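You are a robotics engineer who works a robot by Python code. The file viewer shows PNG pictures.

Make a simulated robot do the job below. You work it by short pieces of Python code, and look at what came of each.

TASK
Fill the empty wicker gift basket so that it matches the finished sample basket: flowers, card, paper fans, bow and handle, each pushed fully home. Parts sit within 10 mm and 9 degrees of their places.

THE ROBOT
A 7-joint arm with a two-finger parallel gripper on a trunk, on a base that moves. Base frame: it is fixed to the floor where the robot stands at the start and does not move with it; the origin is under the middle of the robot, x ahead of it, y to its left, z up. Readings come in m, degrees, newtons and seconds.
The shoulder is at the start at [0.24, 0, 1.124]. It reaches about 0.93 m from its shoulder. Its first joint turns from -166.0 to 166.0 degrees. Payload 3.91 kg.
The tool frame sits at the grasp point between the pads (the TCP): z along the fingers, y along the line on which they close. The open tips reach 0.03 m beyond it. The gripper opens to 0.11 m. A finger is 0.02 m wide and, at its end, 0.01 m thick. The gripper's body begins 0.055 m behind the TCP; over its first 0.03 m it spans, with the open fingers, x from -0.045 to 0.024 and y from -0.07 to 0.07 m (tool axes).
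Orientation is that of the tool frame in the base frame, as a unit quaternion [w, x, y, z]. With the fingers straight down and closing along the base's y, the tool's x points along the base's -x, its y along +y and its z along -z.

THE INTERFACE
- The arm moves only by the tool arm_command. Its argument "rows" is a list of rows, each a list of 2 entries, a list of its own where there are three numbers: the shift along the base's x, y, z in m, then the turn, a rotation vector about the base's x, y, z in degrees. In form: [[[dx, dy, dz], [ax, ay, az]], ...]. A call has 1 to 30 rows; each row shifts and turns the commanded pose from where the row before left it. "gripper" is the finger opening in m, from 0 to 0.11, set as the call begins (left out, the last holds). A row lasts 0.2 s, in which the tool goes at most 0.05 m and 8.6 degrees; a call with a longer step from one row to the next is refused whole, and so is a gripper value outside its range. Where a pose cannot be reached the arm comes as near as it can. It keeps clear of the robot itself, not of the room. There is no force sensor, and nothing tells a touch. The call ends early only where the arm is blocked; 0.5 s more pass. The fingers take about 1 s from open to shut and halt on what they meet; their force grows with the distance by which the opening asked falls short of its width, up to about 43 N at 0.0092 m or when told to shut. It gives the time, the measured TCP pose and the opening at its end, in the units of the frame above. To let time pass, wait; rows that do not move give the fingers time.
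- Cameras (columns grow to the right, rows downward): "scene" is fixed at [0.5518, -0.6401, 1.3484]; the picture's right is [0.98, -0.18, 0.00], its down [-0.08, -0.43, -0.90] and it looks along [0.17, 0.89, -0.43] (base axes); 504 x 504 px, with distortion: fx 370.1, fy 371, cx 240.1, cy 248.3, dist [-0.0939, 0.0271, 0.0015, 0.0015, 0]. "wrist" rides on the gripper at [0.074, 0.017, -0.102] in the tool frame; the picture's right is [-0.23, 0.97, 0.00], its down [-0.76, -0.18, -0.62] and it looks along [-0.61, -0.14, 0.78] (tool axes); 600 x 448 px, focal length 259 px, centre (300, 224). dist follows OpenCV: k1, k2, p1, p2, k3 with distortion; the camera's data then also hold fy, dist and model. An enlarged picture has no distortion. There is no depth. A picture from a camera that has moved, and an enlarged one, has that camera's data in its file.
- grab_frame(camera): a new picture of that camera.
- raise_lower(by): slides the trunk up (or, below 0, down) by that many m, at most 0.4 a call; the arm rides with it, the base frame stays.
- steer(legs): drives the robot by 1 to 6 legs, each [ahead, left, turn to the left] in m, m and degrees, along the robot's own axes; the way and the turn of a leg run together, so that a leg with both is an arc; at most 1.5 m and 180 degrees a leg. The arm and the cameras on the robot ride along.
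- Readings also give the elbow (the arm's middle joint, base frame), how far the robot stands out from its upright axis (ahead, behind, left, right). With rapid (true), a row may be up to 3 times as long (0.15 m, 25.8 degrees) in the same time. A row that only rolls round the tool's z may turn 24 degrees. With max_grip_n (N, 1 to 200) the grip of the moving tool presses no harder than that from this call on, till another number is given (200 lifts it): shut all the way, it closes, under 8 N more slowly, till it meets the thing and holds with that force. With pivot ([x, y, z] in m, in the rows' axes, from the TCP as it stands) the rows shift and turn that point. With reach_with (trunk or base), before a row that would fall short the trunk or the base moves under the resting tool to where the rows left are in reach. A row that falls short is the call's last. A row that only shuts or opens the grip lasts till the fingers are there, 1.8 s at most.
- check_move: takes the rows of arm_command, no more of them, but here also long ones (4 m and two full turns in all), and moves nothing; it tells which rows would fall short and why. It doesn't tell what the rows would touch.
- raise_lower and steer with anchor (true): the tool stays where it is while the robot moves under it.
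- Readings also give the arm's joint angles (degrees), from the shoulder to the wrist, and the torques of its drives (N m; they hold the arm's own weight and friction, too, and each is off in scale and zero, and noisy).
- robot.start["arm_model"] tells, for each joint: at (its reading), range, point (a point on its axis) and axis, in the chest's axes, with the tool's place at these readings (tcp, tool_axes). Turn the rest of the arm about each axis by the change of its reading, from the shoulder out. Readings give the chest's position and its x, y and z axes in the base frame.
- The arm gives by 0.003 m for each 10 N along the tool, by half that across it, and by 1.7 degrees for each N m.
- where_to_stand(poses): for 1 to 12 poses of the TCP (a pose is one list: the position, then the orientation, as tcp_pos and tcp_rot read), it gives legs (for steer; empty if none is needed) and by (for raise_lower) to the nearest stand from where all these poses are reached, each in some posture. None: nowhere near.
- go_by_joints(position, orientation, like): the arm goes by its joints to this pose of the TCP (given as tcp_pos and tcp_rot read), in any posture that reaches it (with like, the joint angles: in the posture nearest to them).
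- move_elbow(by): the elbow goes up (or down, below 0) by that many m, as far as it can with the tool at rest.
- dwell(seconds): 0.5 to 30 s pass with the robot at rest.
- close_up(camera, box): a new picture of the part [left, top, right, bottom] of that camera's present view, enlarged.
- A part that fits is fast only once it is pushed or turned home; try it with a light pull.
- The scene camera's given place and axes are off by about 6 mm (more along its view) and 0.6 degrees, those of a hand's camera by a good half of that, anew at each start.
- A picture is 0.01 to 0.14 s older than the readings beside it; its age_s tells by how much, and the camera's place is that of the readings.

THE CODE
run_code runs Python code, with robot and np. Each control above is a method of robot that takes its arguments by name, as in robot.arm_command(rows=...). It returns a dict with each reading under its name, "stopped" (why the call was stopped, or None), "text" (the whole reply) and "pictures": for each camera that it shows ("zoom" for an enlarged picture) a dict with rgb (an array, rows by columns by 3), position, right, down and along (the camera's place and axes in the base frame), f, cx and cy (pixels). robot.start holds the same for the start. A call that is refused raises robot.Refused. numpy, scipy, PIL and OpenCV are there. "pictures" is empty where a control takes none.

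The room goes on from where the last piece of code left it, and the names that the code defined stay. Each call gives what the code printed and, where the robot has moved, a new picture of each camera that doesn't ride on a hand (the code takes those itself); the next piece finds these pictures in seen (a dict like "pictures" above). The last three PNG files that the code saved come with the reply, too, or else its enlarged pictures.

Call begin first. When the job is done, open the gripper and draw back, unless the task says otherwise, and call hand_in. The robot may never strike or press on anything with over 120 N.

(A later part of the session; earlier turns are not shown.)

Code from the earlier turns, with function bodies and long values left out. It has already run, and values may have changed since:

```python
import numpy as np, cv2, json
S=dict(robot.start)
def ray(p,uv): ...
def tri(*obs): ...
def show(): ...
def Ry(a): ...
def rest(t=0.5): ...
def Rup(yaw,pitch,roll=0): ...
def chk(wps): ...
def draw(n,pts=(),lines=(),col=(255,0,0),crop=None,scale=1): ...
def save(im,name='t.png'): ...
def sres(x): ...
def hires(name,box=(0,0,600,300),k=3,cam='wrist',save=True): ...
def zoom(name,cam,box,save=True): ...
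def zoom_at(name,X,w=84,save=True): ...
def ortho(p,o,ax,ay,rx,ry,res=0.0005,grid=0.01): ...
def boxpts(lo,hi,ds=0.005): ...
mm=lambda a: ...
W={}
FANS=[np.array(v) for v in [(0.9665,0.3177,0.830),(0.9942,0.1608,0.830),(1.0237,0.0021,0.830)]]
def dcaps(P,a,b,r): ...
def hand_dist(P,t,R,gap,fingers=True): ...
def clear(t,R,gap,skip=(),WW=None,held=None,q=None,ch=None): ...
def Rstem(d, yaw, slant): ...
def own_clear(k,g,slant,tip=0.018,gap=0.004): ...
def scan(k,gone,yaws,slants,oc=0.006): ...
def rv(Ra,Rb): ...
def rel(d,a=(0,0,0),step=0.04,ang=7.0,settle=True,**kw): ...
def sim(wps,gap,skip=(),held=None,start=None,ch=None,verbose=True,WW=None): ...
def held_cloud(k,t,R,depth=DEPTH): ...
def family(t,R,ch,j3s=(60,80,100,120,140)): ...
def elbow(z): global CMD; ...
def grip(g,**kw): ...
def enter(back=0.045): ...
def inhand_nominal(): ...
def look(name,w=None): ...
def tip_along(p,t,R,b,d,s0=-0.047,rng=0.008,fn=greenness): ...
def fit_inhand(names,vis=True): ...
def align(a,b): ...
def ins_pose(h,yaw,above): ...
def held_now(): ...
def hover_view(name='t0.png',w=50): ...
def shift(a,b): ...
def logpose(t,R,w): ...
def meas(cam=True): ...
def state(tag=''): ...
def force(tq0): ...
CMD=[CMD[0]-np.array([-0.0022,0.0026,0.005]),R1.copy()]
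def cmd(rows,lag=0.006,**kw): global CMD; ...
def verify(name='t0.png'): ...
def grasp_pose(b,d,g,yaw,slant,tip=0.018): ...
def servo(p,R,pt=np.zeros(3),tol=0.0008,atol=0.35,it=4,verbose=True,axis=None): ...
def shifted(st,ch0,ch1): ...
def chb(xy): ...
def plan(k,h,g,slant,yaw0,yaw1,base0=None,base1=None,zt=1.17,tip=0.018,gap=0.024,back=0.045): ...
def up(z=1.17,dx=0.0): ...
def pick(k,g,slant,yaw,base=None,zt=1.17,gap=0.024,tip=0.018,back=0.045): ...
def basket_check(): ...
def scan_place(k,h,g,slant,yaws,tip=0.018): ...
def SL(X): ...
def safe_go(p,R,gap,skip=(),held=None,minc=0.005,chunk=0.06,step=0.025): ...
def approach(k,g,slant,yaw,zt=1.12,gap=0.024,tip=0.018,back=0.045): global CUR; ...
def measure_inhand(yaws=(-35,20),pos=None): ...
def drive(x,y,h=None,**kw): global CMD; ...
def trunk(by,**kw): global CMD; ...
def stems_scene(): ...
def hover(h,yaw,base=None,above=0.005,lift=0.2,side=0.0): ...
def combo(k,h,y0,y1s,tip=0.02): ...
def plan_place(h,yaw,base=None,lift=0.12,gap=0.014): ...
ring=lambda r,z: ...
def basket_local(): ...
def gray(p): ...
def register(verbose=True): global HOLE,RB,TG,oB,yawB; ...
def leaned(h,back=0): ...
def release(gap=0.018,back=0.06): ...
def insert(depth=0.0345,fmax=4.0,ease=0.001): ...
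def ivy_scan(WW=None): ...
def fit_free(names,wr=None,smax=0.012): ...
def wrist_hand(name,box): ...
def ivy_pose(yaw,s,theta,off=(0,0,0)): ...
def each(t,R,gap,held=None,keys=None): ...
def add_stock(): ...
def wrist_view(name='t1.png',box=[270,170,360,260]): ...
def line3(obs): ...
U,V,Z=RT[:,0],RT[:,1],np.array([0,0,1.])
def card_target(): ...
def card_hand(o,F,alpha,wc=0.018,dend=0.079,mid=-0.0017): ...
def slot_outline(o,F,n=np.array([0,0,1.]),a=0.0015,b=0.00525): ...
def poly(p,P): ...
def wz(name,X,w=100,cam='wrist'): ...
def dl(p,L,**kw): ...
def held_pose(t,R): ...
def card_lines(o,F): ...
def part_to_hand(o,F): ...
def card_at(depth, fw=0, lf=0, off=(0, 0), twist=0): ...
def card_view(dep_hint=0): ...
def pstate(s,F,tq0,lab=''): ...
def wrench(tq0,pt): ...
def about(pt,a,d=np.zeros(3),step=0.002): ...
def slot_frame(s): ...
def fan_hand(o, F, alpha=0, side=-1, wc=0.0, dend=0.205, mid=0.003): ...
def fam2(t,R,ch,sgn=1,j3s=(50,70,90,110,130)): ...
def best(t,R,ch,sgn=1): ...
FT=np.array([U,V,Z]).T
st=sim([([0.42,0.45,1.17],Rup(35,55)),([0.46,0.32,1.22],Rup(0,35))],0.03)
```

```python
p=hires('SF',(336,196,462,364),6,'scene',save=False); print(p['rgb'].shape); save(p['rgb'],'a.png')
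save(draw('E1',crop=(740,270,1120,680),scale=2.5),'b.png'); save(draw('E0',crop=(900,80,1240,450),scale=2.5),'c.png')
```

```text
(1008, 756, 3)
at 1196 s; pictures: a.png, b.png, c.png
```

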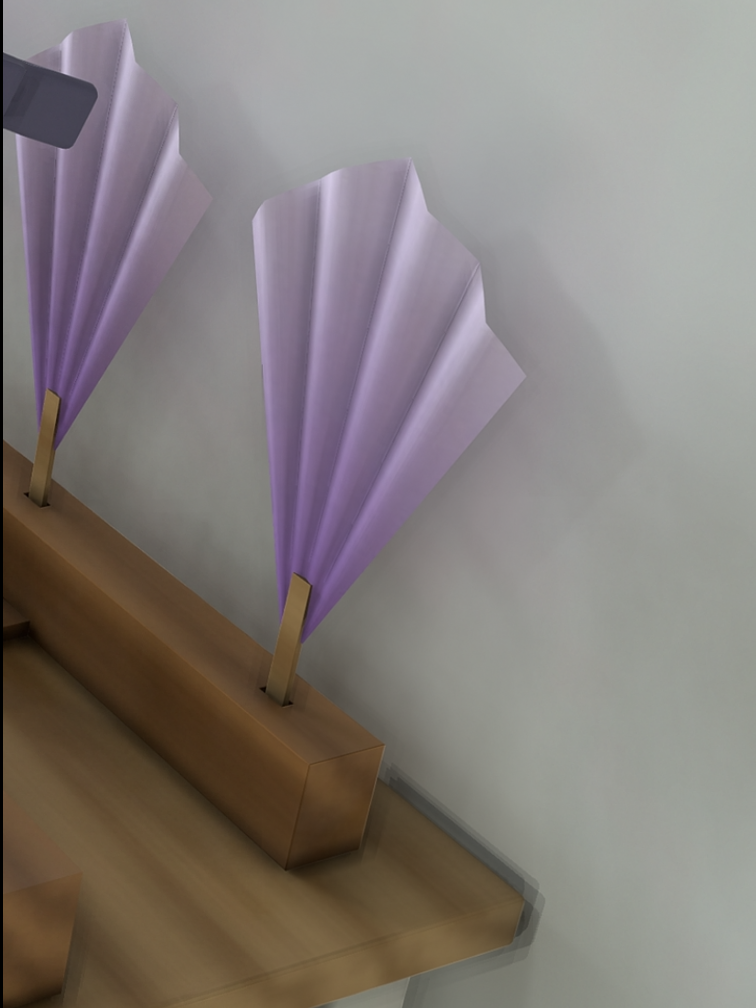

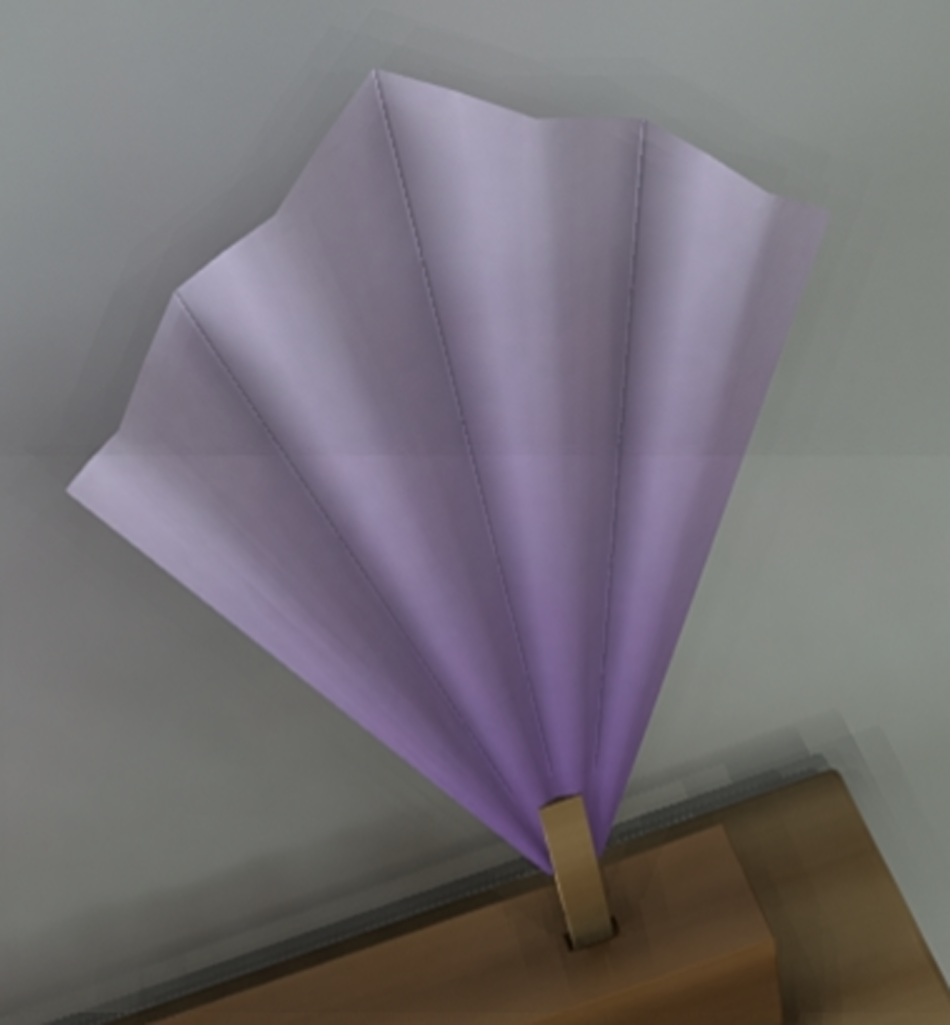

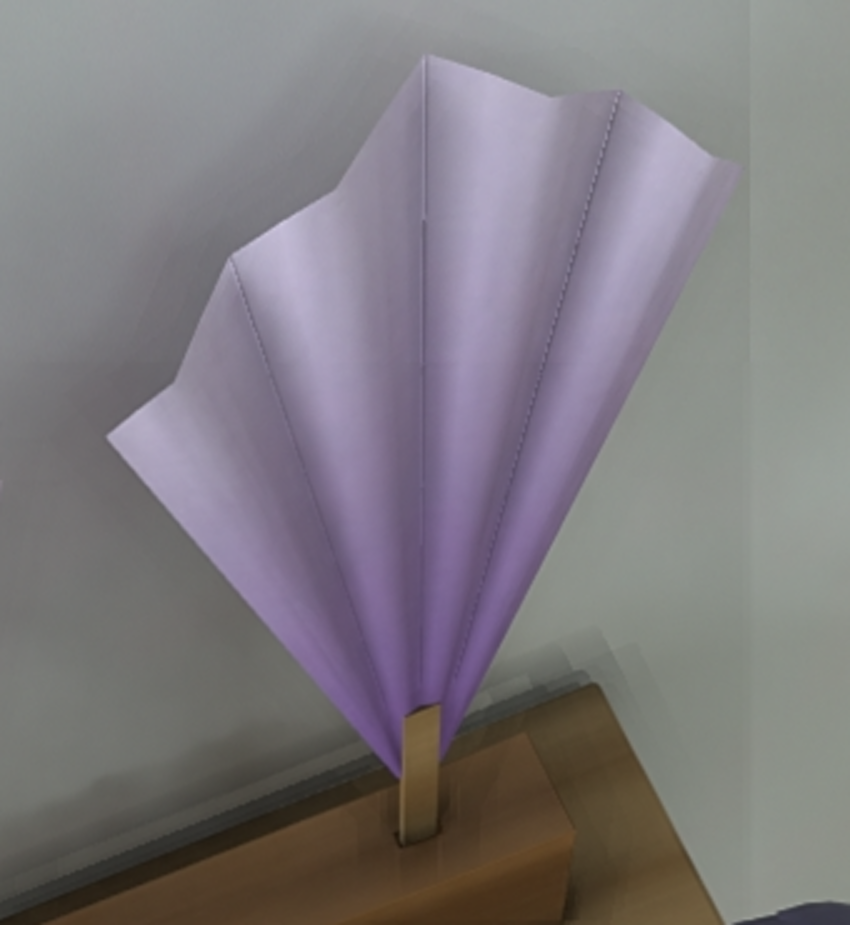

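```python
e1=lambda u:((u[0]+0.5)/2.5-0.5+740,(u[1]+0.5)/2.5-0.5+270); e0=lambda u:((u[0]+0.5)/2.5-0.5+900,(u[1]+0.5)/2.5-0.5+80)
P1=[(66,491),(119,431),(176,291),(276,214),(375,68),(538,119),(645,120),(772,194),(829,211),(560,802),(592,938),(836,769),(724,824)]
P0=[(106,437),(175,382),(230,257),(337,189),(426,54),(553,97),(621,89),(712,157),(744,167),(423,711),(419,839),(596,683),(526,733)]
PS=[(252,220),(261,203),(321,180),(332,172),(411,157),(428,210),(480,262),(486,321),(526,376),(301,578),(276,698),(523,899),(384,745)]
FV=[]
for a,b,c in zip(P1,P0,PS):
    X,r=tri(('E1',e1(a)),('E0',e0(b)),('SF',c)); L=(X-np.array(FANS[2]))@FT*1000; FV.append(L); print(L.round(1),(r*1000).round(1),X.round(4),round(X@U,4))
```

```text
[  3.1  67.2 177.9] [0.8 0.9 1.6] [1.0146 0.0688 1.0079] 1.0104
[ -6.   53.9 192.7] [0.3 0.2 0.5] [1.0081 0.054  1.0227] 1.0013
[  4.1  37.7 206.4] [0.6 0.8 1.5] [1.0209 0.0399 1.0364] 1.0113
[ -7.4  20.  220. ] [0.5 0.6 0.9] [1.0128 0.0204 1.05  ] 0.9999
[  4.   -0.9 230.4] [0.8 0.8 1.7] [1.0277 0.0019 1.0604] 1.0112
[ -5.2 -21.5 219.9] [1.  0.8 1.8] [ 1.0224 -0.02    1.0499] 1.002
[  3.9 -39.7 206.8] [1.1 0.7 1.7] [ 1.0347 -0.0362  1.0368] 1.0112
[ -5.6 -55.7 193.3] [1.1 1.  2.1] [ 1.0282 -0.0537  1.0233] 1.0016
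[  3.9 -68.8 177.7] [0.8 0.8 1.5] [ 1.04   -0.0649  1.0077] 1.0112
[-3.9 -1.1 57.6] [0.6 0.9 1.5] [1.0201 0.0003 0.8876] 1.0034
[-3.8 -1.1  1. ] [0.6 1.7 2.1] [1.0202 0.0004 0.831 ] 1.0035
[ 55.4 -84.8 -50.3] [0.6 0.9 1.5] [ 1.0935 -0.0713  0.7797] 1.0626
[ 14.4 -40.9   2. ] [0.5 1.1 1.5] [ 1.0453 -0.0356  0.832 ] 1.0217
at 1196 s; pictures: none, as the robot has not moved
```

```python
def fan_model():
    top=np.array([[5,68,178],[-5,55,193],[5,39,206.5],[-5,21,220],[5,0,230.4],[-5,-21,220],[5,-39,206.5],[-5,-55,193],[5,-68,178]],float)
    ap=np.array([0,0,12.]); P=[]
    for a,b in zip(top[:-1],top[1:]):
        for u in np.linspace(0,1,7):
            e=a+(b-a)*u
            P+=[ap+(e-ap)*v for v in np.linspace(0.07,1,50)]
    return top,np.array(P)
FTOP,FP=fan_model()
# fan frame: origin on the stick's axis at the stand's top; paper mid-plane 1.5 mm behind it
FTOP=mm(FTOP+[1.5,0,0]); fanpts=np.r_[mm(FP+[1.5,0,0]),boxpts(mm([-1.2,-5,-40]),mm([1.2,5,58]),0.003)]
FO=[np.array(f)+FT@mm([-2.6,-1,0]) for f in FANS]
for i in range(3): W['fan%d'%i]=FO[i]+fanpts@FT.T
grip(0.03)
Rd=Rup(100.4,90); print(Rd.round(2))
pA=FO[2]+FT@mm([-35,0,310])
st=sim([([0.92,0.0,1.16],Rup(50,55)),(pA,Rd)],0.03); print(chk([([0.92,0.0,1.16],Rup(50,55)),(pA,Rd)]))
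```

```text
[[-0.18  0.98 -0.  ]
 [ 0.98  0.18  0.  ]
 [ 0.    0.   -1.  ]]
  wp 0 ok clear 50 None margin 2 J6 [ -23.  109.   80.   86.  -74. -113.   76.] elbow z 1.25
  wp 1 ok clear 49 wall margin 0 J6 [ -12.  101.   70.   46.  -85. -112.   46.] elbow z 1.21
every row is in reach
at 1197 s; pictures: scene
```

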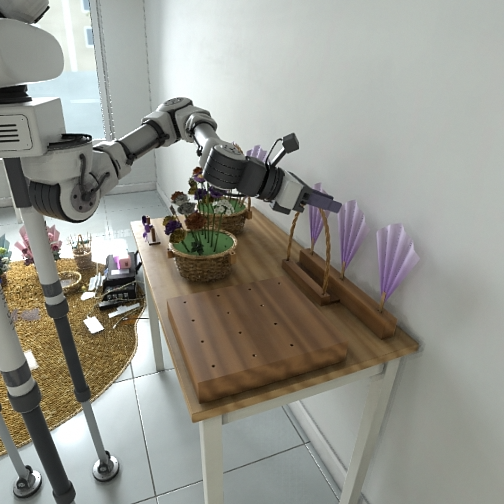

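```python
trunk(0.03); elbow(S['elbow'][2]+0.05)
safe_go([0.92,0.0,1.17],Rup(50,55),0.03,minc=0.03,step=0.04); show()
safe_go(pA,Rd,0.03,minc=0.02,step=0.04); rest(1.0); t,R=meas(); show()
p=hires('E2',(0,0,600,300),3)
```

```text
t 1199.4 tcp [0.8388, -0.0019, 1.1506] [0.001, 0.821, -0.001, 0.572] gap 0.0297 q [-50.4, 107.2, 84.7, 137.1, -35.0, -81.9, 83.3] elbow [0.5817, 0.3502, 1.2674] base [0.1071, 0.0961, 1.4] trunk [-0.674, 0.009] stopped None
t 1200.9 tcp [0.839, -0.0017, 1.1506] [0.0, 0.821, -0.001, 0.572] gap 0.0297 q [-50.9, 113.6, 87.3, 137.2, -36.3, -78.2, 77.9] elbow [0.5692, 0.342, 1.305] base [0.1071, 0.0961, 1.4] trunk [-0.674, 0.009] stopped None
  least clearance 50 None
t 1205.2 tcp [0.9216, 0.002, 1.1688] [-0.129, 0.864, 0.404, 0.272] gap 0.0297 q [-23.8, 109.0, 83.1, 87.3, -75.1, -110.2, 73.8] elbow [0.6629, 0.2177, 1.2791] base [0.1071, 0.0961, 1.4] trunk [-0.674, 0.009] stopped None
  least clearance 49 wall
t 1210.1 tcp [0.9879, -0.0051, 1.1381] [-0.002, 0.64, 0.768, -0.001] gap 0.0297 q [-14.5, 101.4, 77.0, 50.2, -90.8, -107.5, 44.0] elbow [0.69, 0.1659, 1.2381] base [0.1071, 0.0961, 1.4] trunk [-0.674, 0.009] stopped None
at 1210 s; pictures: scene, E2.png
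```

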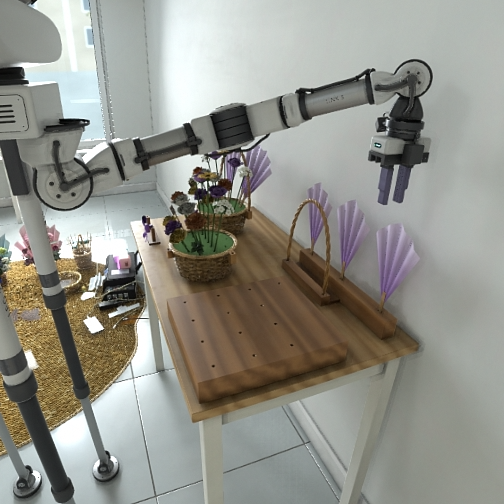

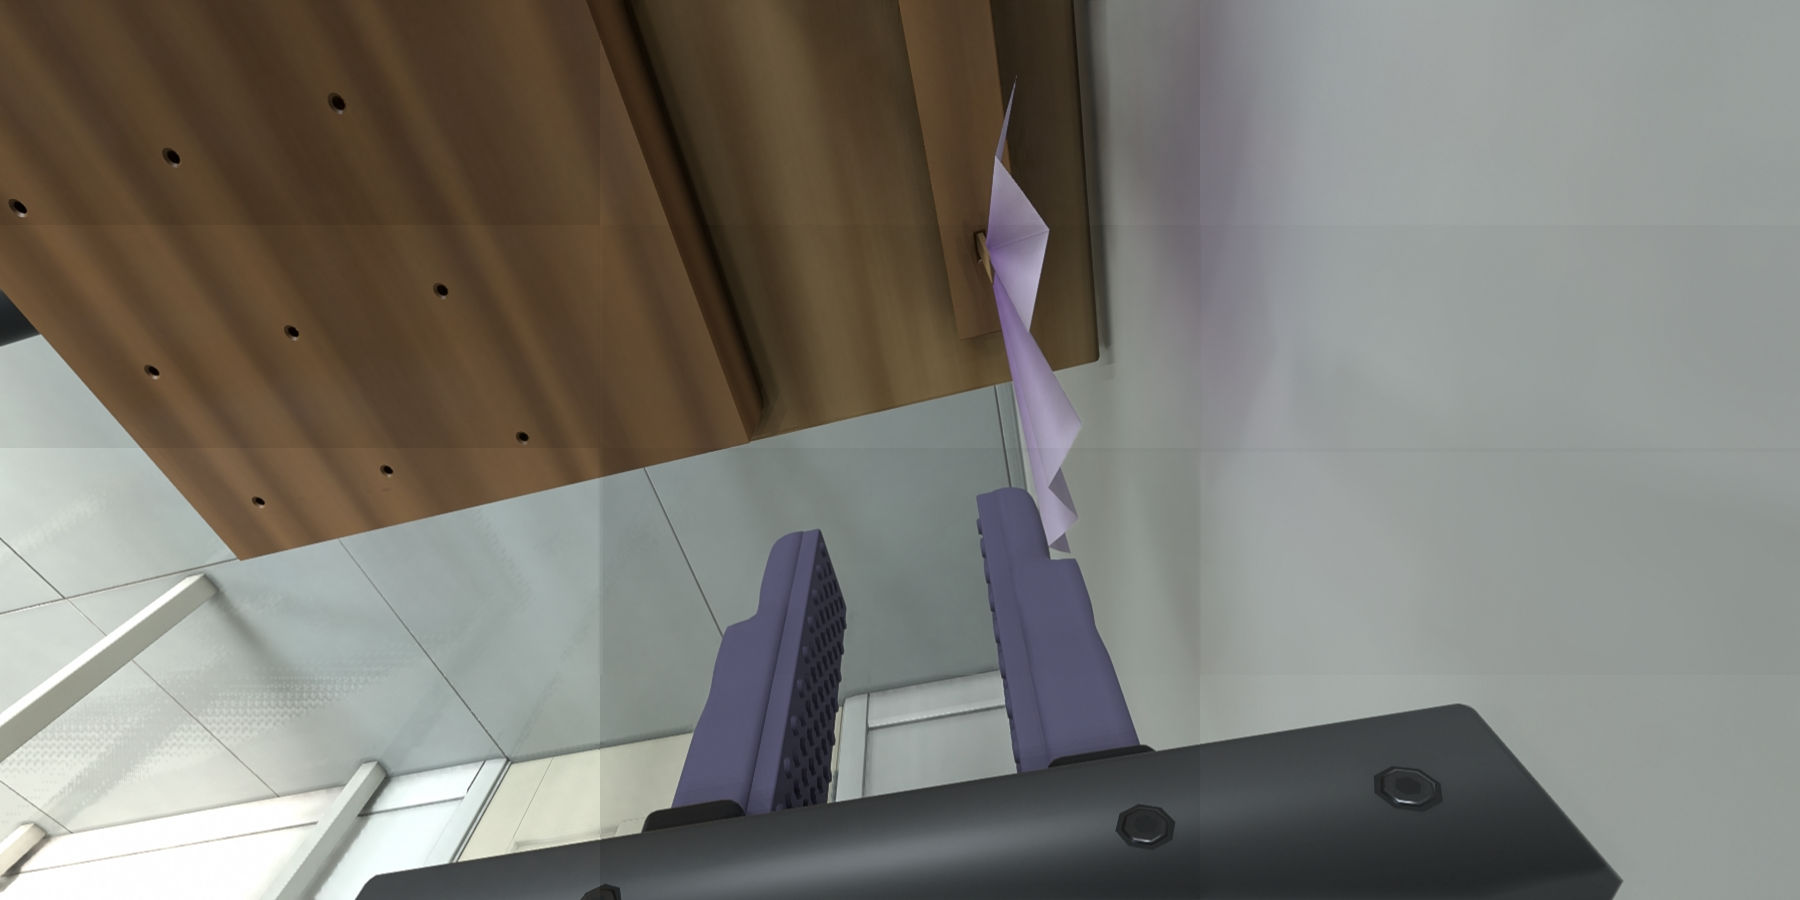

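```python
p=zoom('wb','wrist',[310,115,370,160],False); save(draw(p,scale=1.5),'a.png')
for uv,z in [((996,387),0),((1010,480),0),((1012,386),0.1),((1027,478),0.1),((1074,10),0.78),((1098,350),0.78)]:
    o,d=ray('E2',uv); X=o+d*(z-o[2])/d[2]; print(uv,z,round(X@U,4),round(X@V,3))
for n,uv,z in [('E0',(1590,470),0),('E0',(1630,425),0.1),('E1',(1634,707),0),('E1',(1675,660),0.1)]:
    o,d=ray(n,uv); X=o+d*(z-o[2])/d[2]; print(n,z,round(X@U,4),round(X@V,3))
p=hires('SW',(360,45,444,213),6,'scene',save=False)
im=ortho(p,t,U,Z,(-0.1,0.1),(-0.06,0.3),0.0004,0.01); save(im,'b.png'); print(t@U)
```

```text
(996, 387) 0 1.0335 -0.545
(1010, 480) 0 1.0326 -0.707
(1012, 386) 0.1 1.0527 -0.513
(1027, 478) 0.1 1.0555 -0.661
(1074, 10) 0.78 1.0657 -0.108
(1098, 350) 0.78 1.0653 -0.261
E0 0 1.048 -1.123
E0 0.1 1.0669 -1.13
E1 0 1.0494 -1.116
E1 0.1 1.068 -1.129
0.9712519634325408
at 1210 s; pictures: a.png, b.png
```

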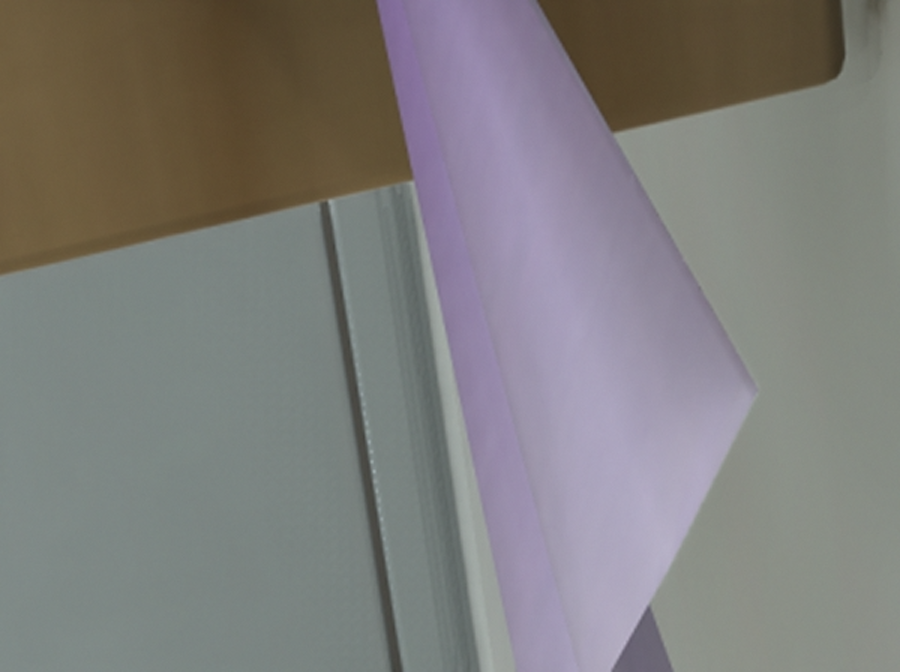

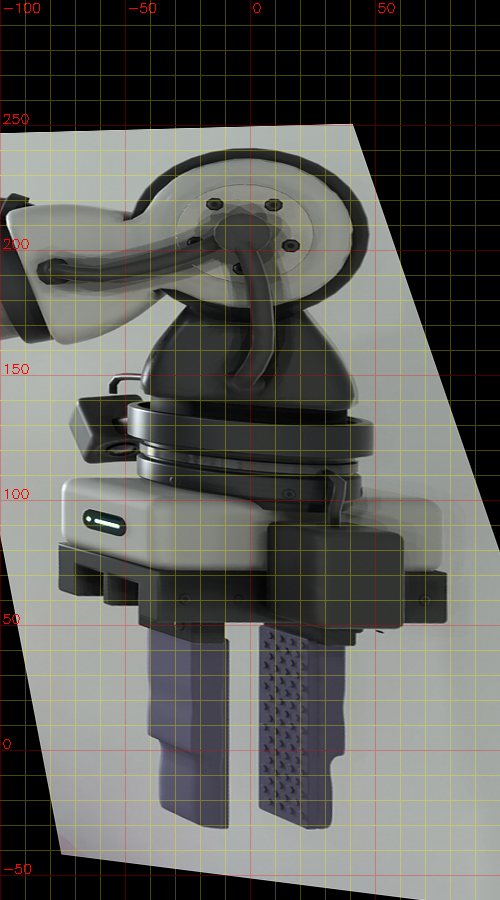

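```python
W['wall']=W['wall']-U*((W['wall']@U).min()-1.066)
def fan_lines(o,F,L=0.0425):
    T=o+FTOP@F.T; ap=o+F@mm([1.5,0,12]); out=[(T[i],T[i+1]) for i in range(8)]+[(T[0],ap),(T[8],ap)]
    for i in (-1,1):
        for j in (-1,1):
            out.append((o+F@[i*0.0012,j*0.005,-L+0.003],o+F@[i*0.0012,j*0.005,0.057])); out.append((o+F@[i*0.0012,j*0.005,-L+0.003],o+F@[i*0.0012,j*0.0035,-L]))
    for j in (-1,1): out.append((o+F@[-0.0012,j*0.0035,-L],o+F@[0.0012,j*0.0035,-L]))
    return out
p=hires('SF2',(290,170,430,330),6,'scene',save=False)
L=sum([fan_lines(FO[i],FT,0.003) for i in range(3)],[])
save(dl(p,L,scale=1.3),'a.png'); save(dl('E0',L,crop=(380,80,1240,620),scale=1.8),'b.png')
```

```text
at 1210 s; pictures: a.png, b.png
```

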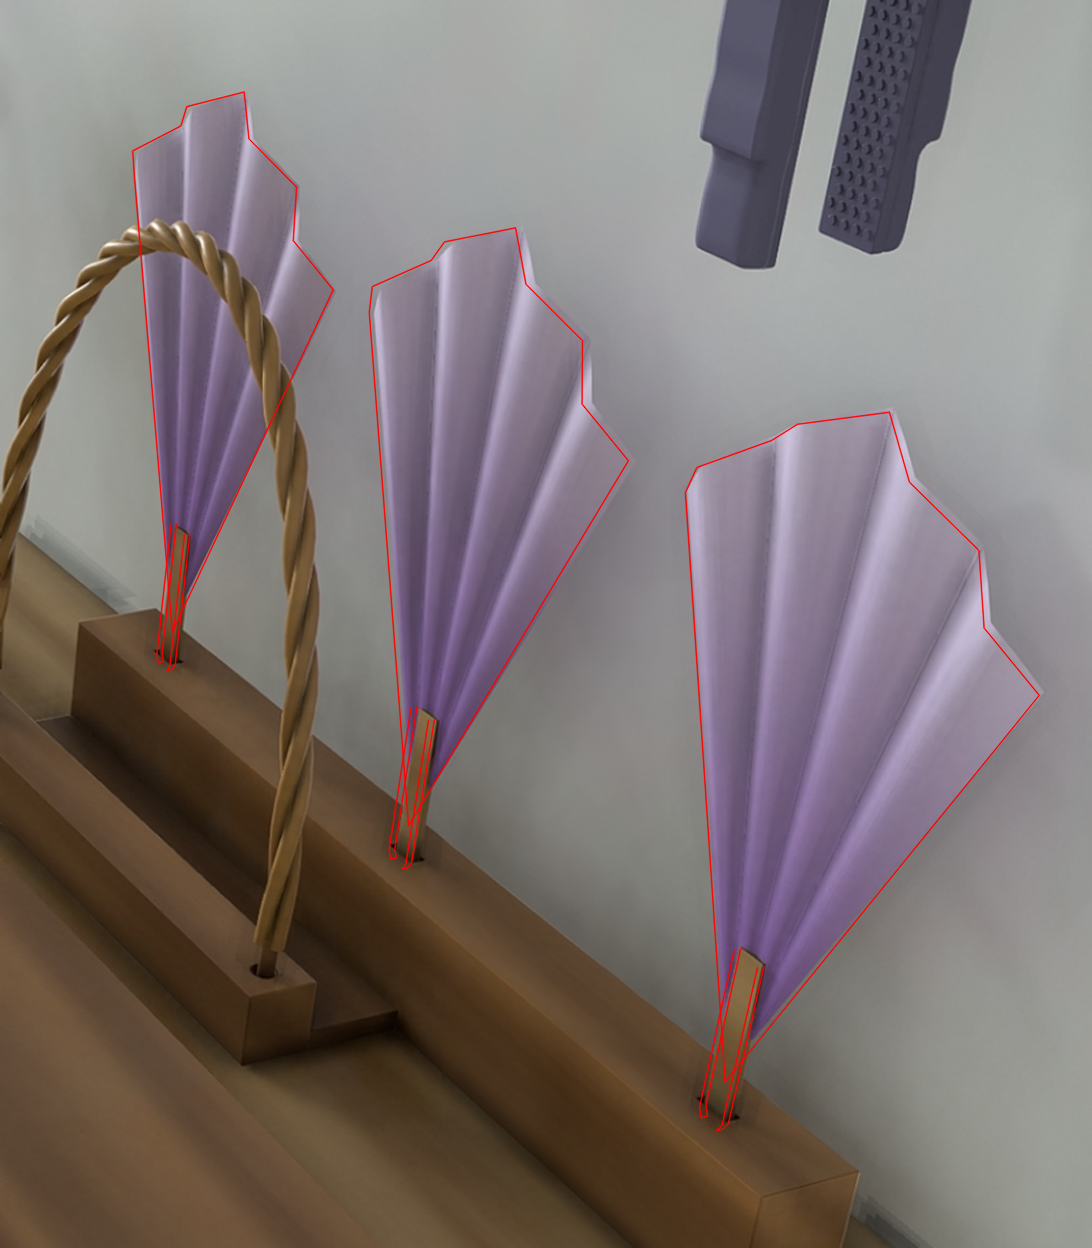

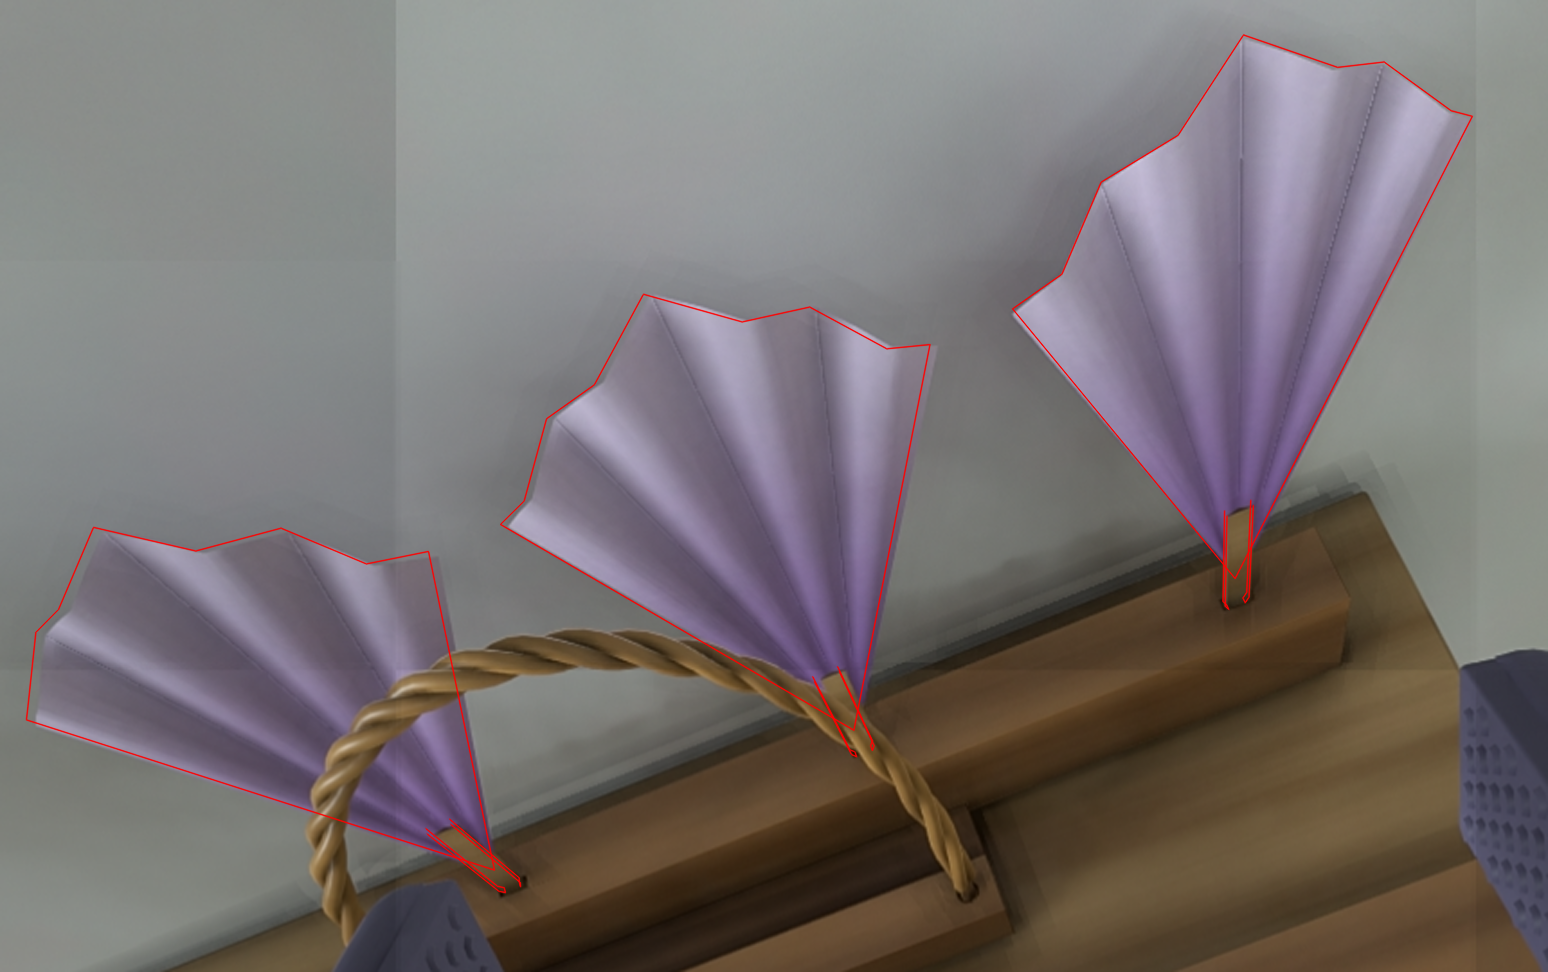

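```python
FTOP=FTOP-mm([1.5,0,0]); fanpts=np.r_[mm(FP),boxpts(mm([-1.2,-5,-42.5]),mm([1.2,5,58]),0.003)]
FO=[FO[0]+FT@mm([0.8,-0.5,0]),FO[1]+FT@mm([1.8,-1,0]),FO[2]+FT@mm([1.5,0,0])]
print([((o@U).round(4),(o@V).round(4)) for o in FO])
for i in range(3): W['fan%d'%i]=FO[i]+fanpts@FT.T
def fan_lines(o,F,L=0.0425):
    T=o+FTOP@F.T; ap=o+F@mm([0,0,12]); out=[(T[i],T[i+1]) for i in range(8)]+[(T[0],T[0]+(ap-T[0])*0.92),(T[8],T[8]+(ap-T[8])*0.92)]
    for i in (-1,1):
        for j in (-1,1):
            out.append((o+F@[i*0.0012,j*0.005,-L+0.003],o+F@[i*0.0012,j*0.005,0.057])); out.append((o+F@[i*0.0012,j*0.005,-L+0.003],o+F@[i*0.0012,j*0.0035,-L]))
    for j in (-1,1): out.append((o+F@[-0.0012,j*0.0035,-L],o+F@[0.0012,j*0.0035,-L]))
    return out
def fan_pick(i,tilt=1.3):
    Fp=FT@Ry(-tilt); op=FO[i]-Z*0.02+Fp[:,2]*0.02
    return op,Fp,*fan_hand(op,Fp,0,1,0,0.175,0)
op,Fp,pg,Rg=fan_pick(1)
st=sim([(pg+Fp[:,2]*0.10-U*0.02,Rg),(pg+Fp[:,2]*0.075,Rg),(pg,Rg)],0.032)
grip(0.032)
safe_go(pg+Fp[:,2]*0.10-U*0.02,Rg,0.032,minc=0.015,step=0.04)
safe_go(pg+Fp[:,2]*0.075,Rg,0.032,minc=0.008,step=0.015); servo(pg+Fp[:,2]*0.075,Rg); rest(0.5); t,R=meas(); show()
p=wz('f0',FO[1]+Z*0.15,240); save(np.hstack([p['rgb'],dl(p,fan_lines(FO[1],FT))]),'a.png')
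p1=zoom_at('c1',FO[1]+Z*0.24,130,False); save(np.hstack([draw(p1,scale=1.5),dl(p1,fan_lines(FO[1],FT),scale=1.5)]),'b.png')
```

```text
[(np.float64(1.0062), np.float64(0.1365)), (np.float64(1.0061), np.float64(-0.0233)), (np.float64(1.0062), np.float64(-0.1837))]
  wp 0 ok clear 31 wall margin 8 J6 [ -35.  100.   74.   64.  -91. -107.   51.] elbow z 1.23
  wp 1 ok clear 10 wall margin 9 J6 [ -33.   98.   76.   59.  -89. -105.   54.] elbow z 1.22
  wp 2 ok clear 6 fan1 margin 11 J6 [-34.  92.  79.  63. -86. -99.  53.] elbow z 1.18
  least clearance 31 wall
  least clearance 10 wall
  servo 2 [-0.3  0.   0.5] [ 0.04 -0.16  0.01]
t 1218.3 tcp [0.9868, 0.1583, 1.1095] [0.007, 0.64, 0.768, 0.007] gap 0.0315 q [-32.9, 99.8, 80.1, 58.6, -92.6, -102.6, 54.4] elbow [0.6544, 0.2768, 1.2281] base [0.1071, 0.0961, 1.4] trunk [-0.674, 0.009] stopped None
at 1218 s; pictures: scene, a.png, b.png
```

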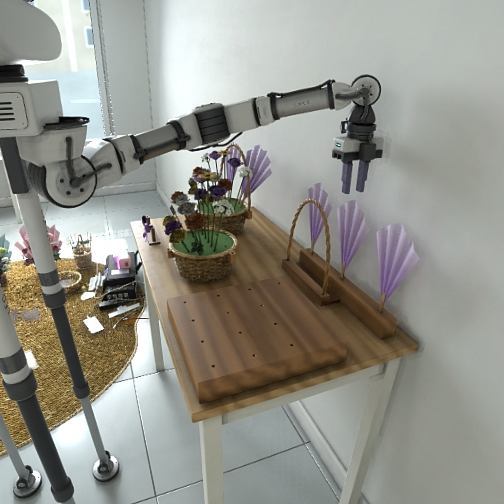

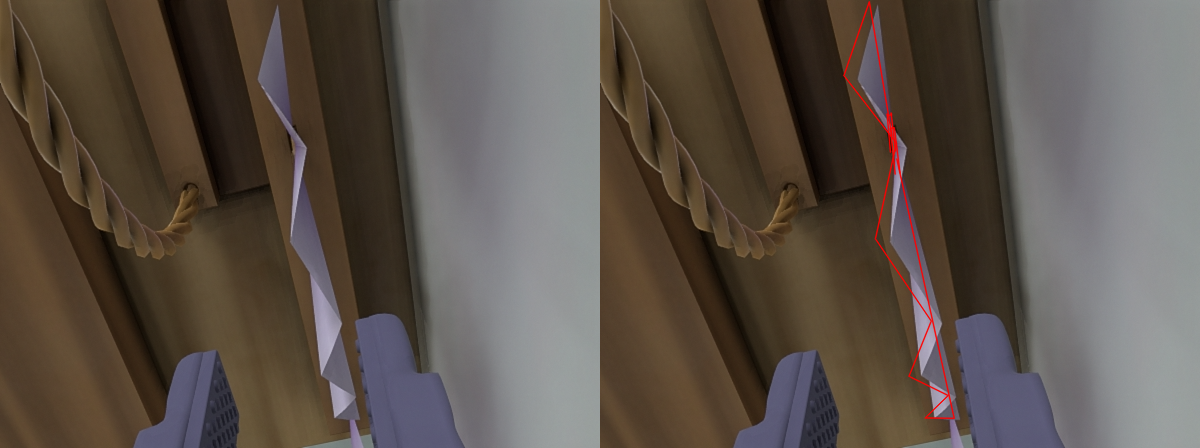

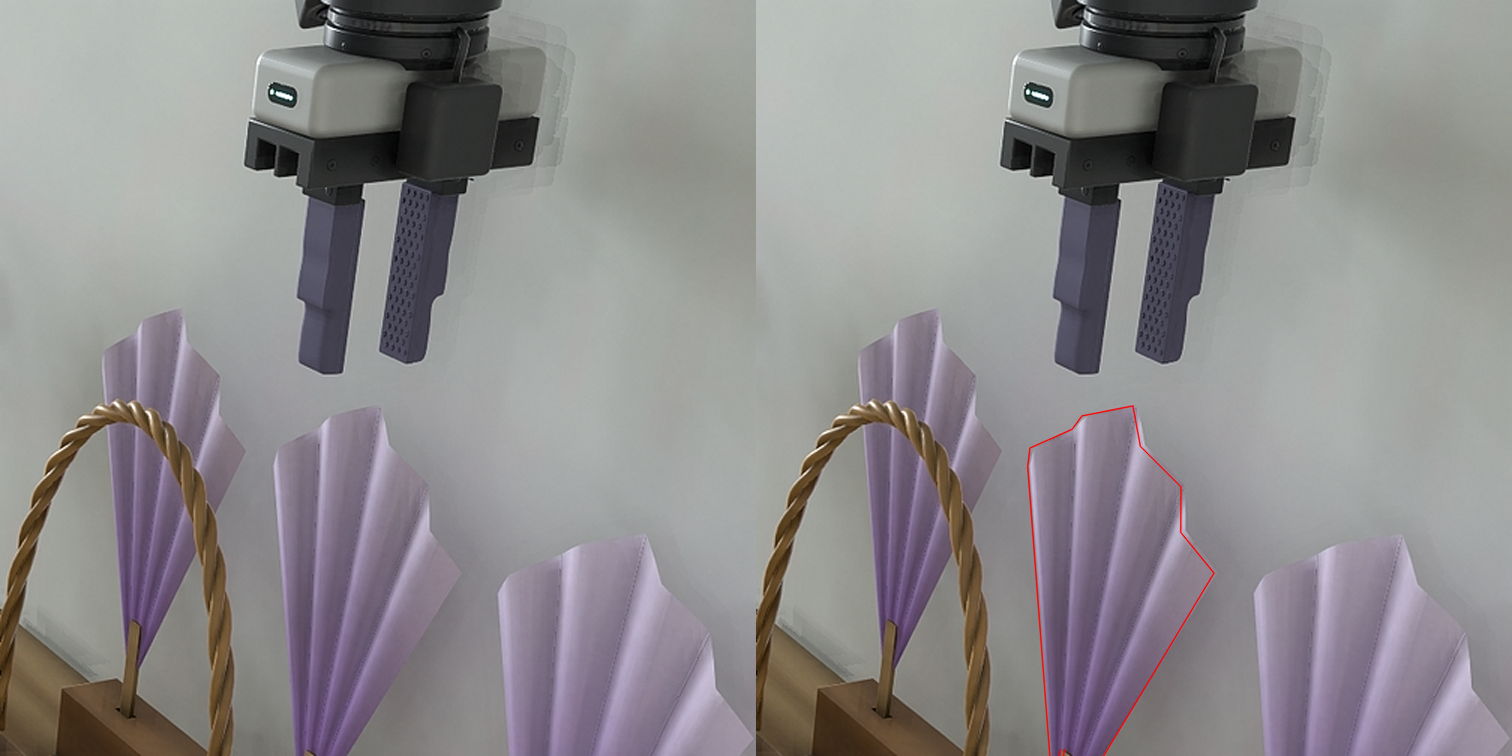

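```python
grip(0.040); tq0=np.array(S['joint torques'])
for k in range(3):
    rel(-Fp[:,2]*0.025,step=0.008); t,R=meas(); print(((t-pg)@Fp*1000).round(1),wrench(tq0,np.zeros(3)).round(1))
servo(pg,Rg); rest(0.5); t,R=meas(); show()
p=wz('f0',FO[1]+Z*0.17,240); save(np.hstack([p['rgb'],dl(p,fan_lines(FO[1],FT))]),'a.png')
p1=zoom_at('c1',FO[1]+Z*0.16,130,False); save(np.hstack([draw(p1,scale=1.5),dl(p1,fan_lines(FO[1],FT),scale=1.5)]),'b.png')
```

```text
[ 0.8 -0.8 49.1] [-0.3 -0.3  0.3  0.  -0.1 -0. ]
[ 0.7 -1.7 24.5] [ 0.2  0.1  0.5 -0.   0.  -0. ]
[ 0.3 -0.9  0.2] [-0.1  0.   1.2 -0.  -0.  -0. ]
  servo 4 [ 0.1  0.5 -0.4] [ 0.11 -0.17  0.03]
t 1229.4 tcp [0.9885, 0.1569, 1.0344] [0.007, 0.64, 0.768, 0.007] gap 0.0396 q [-34.7, 95.0, 83.6, 62.8, -90.9, -97.1, 52.8] elbow [0.6513, 0.2876, 1.1885] base [0.1071, 0.0961, 1.4] trunk [-0.67, 0.013] stopped None
at 1229 s; pictures: scene, a.png, b.png
```

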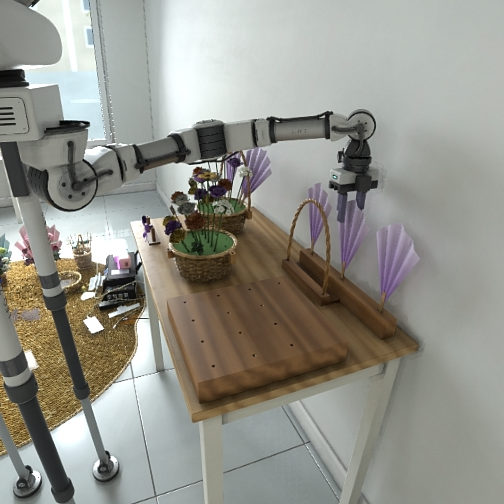

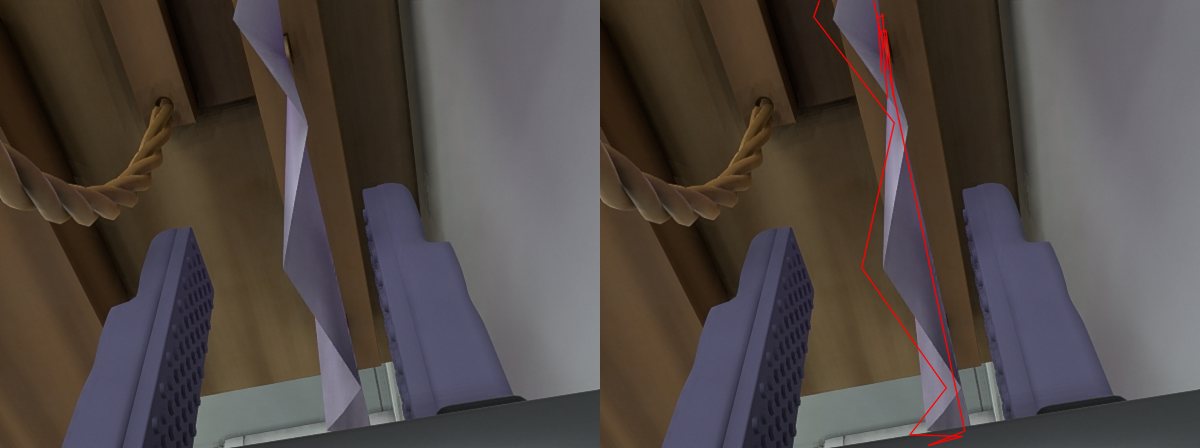

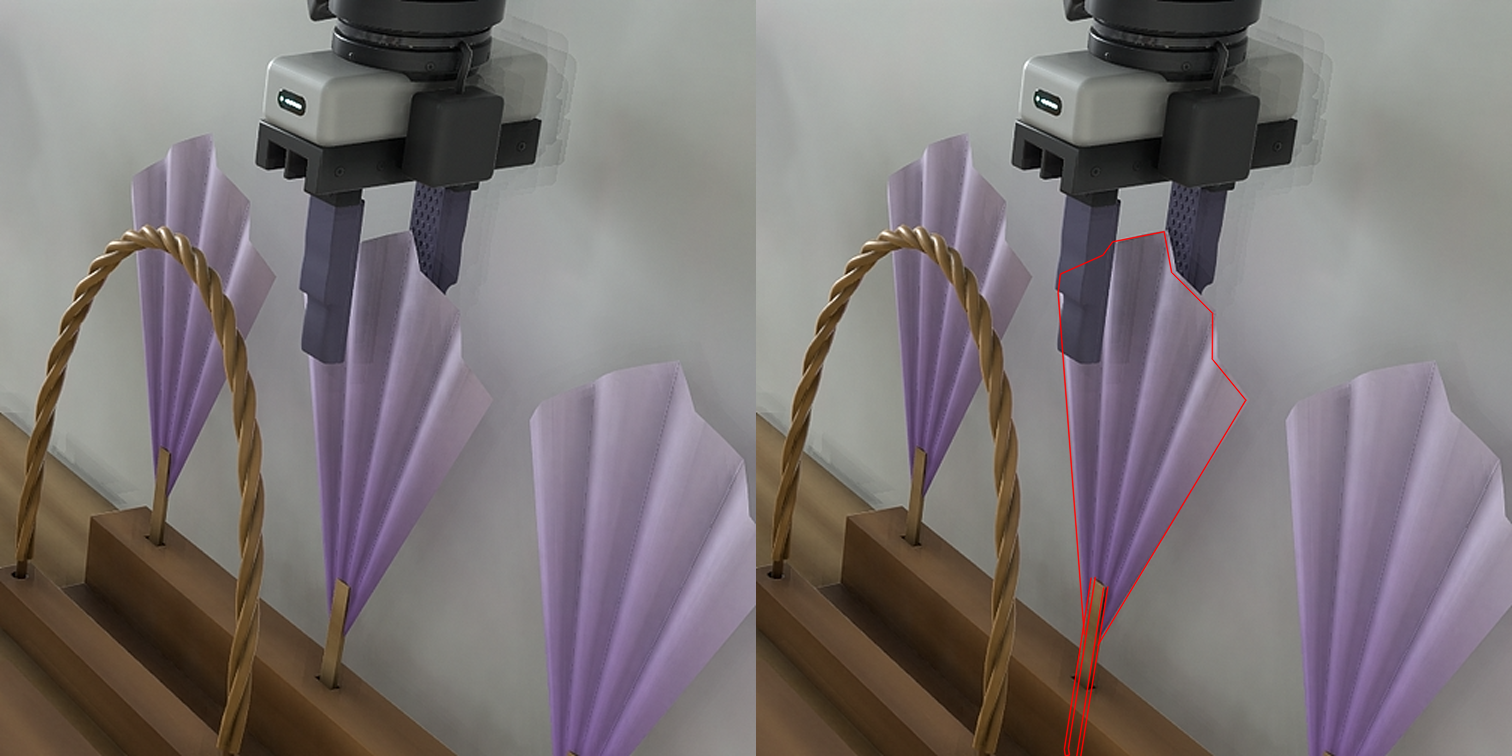

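```python
tq0=np.array(S['joint torques']); ims=[]
for g in [0.022,0.016,0.012,0.008]:
    grip(g,max_grip_n=20); rest(0.7); print(g,S['finger_gap'],wrench(tq0,np.zeros(3)).round(2))
    p=zoom('f0','wrist',[215,90,395,270],False); ims.append(p['rgb'])
save(np.vstack([np.hstack(ims[:2]),np.hstack(ims[2:])]),'a.png')
```

```text
0.022 0.0328 [-0.16 -0.    0.06  0.03 -0.01  0.01]
0.016 0.0163 [-0.04 -0.09 -0.02  0.02 -0.02  0.01]
0.012 0.0124 [ 0.16 -0.01  0.17 -0.01  0.01  0.03]
0.008 0.008 [-2.36 -0.65 -0.43 -0.08  0.02  0.01]
at 1239 s; pictures: scene, a.png
```

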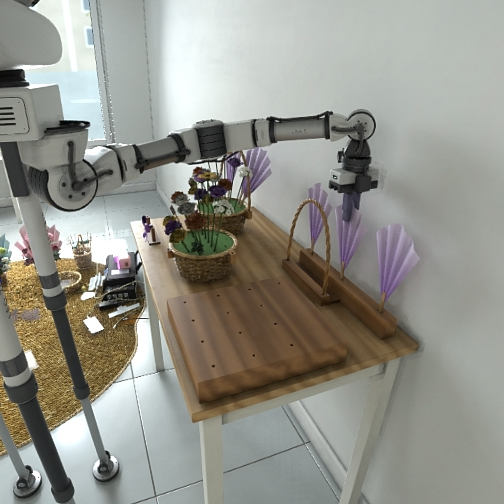

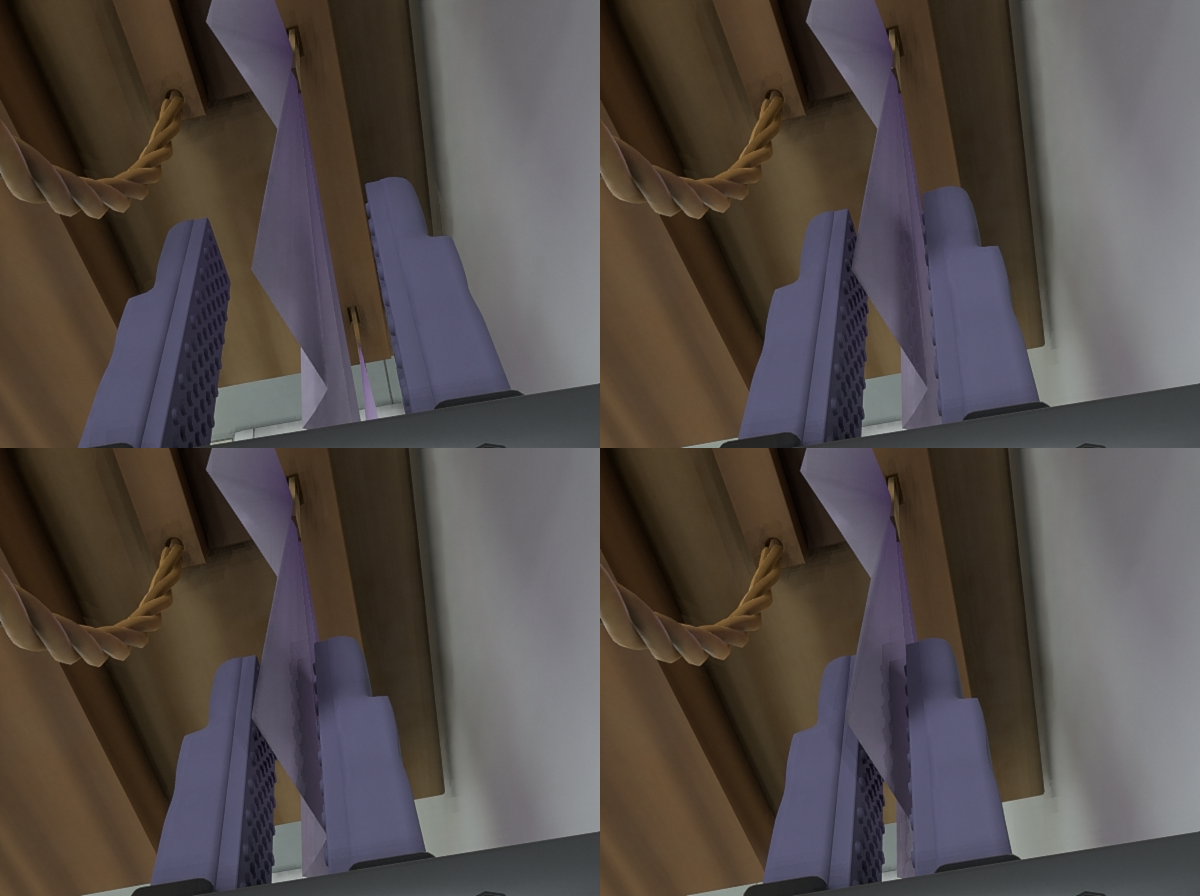

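```python
rel(U*0.0015); print(wrench(tq0,np.zeros(3)).round(2))
ims=[]
grip(0.0,max_grip_n=20); rest(1.5); print(S['finger_gap'],wrench(tq0,np.zeros(3)).round(2)); t,R=meas(); print(((t-pg)@Fp*1000).round(1))
p=zoom('f0','wrist',[215,90,395,270],False); save(draw(p,scale=2),'a.png')
p1=zoom_at('c1',FO[1]+Z*0.14,110,False); save(np.hstack([draw(p1,scale=1.5),dl(p1,fan_lines(op,Fp),scale=1.5)]),'b.png')
```

```text
[-0.62 -0.06 -0.09 -0.06 -0.02  0.01]
0.008 [-0.48 -0.02 -0.08  0.03 -0.03 -0.01]
[ 0.4 -0.5  0.8]
at 1242 s; pictures: scene, a.png, b.png
```

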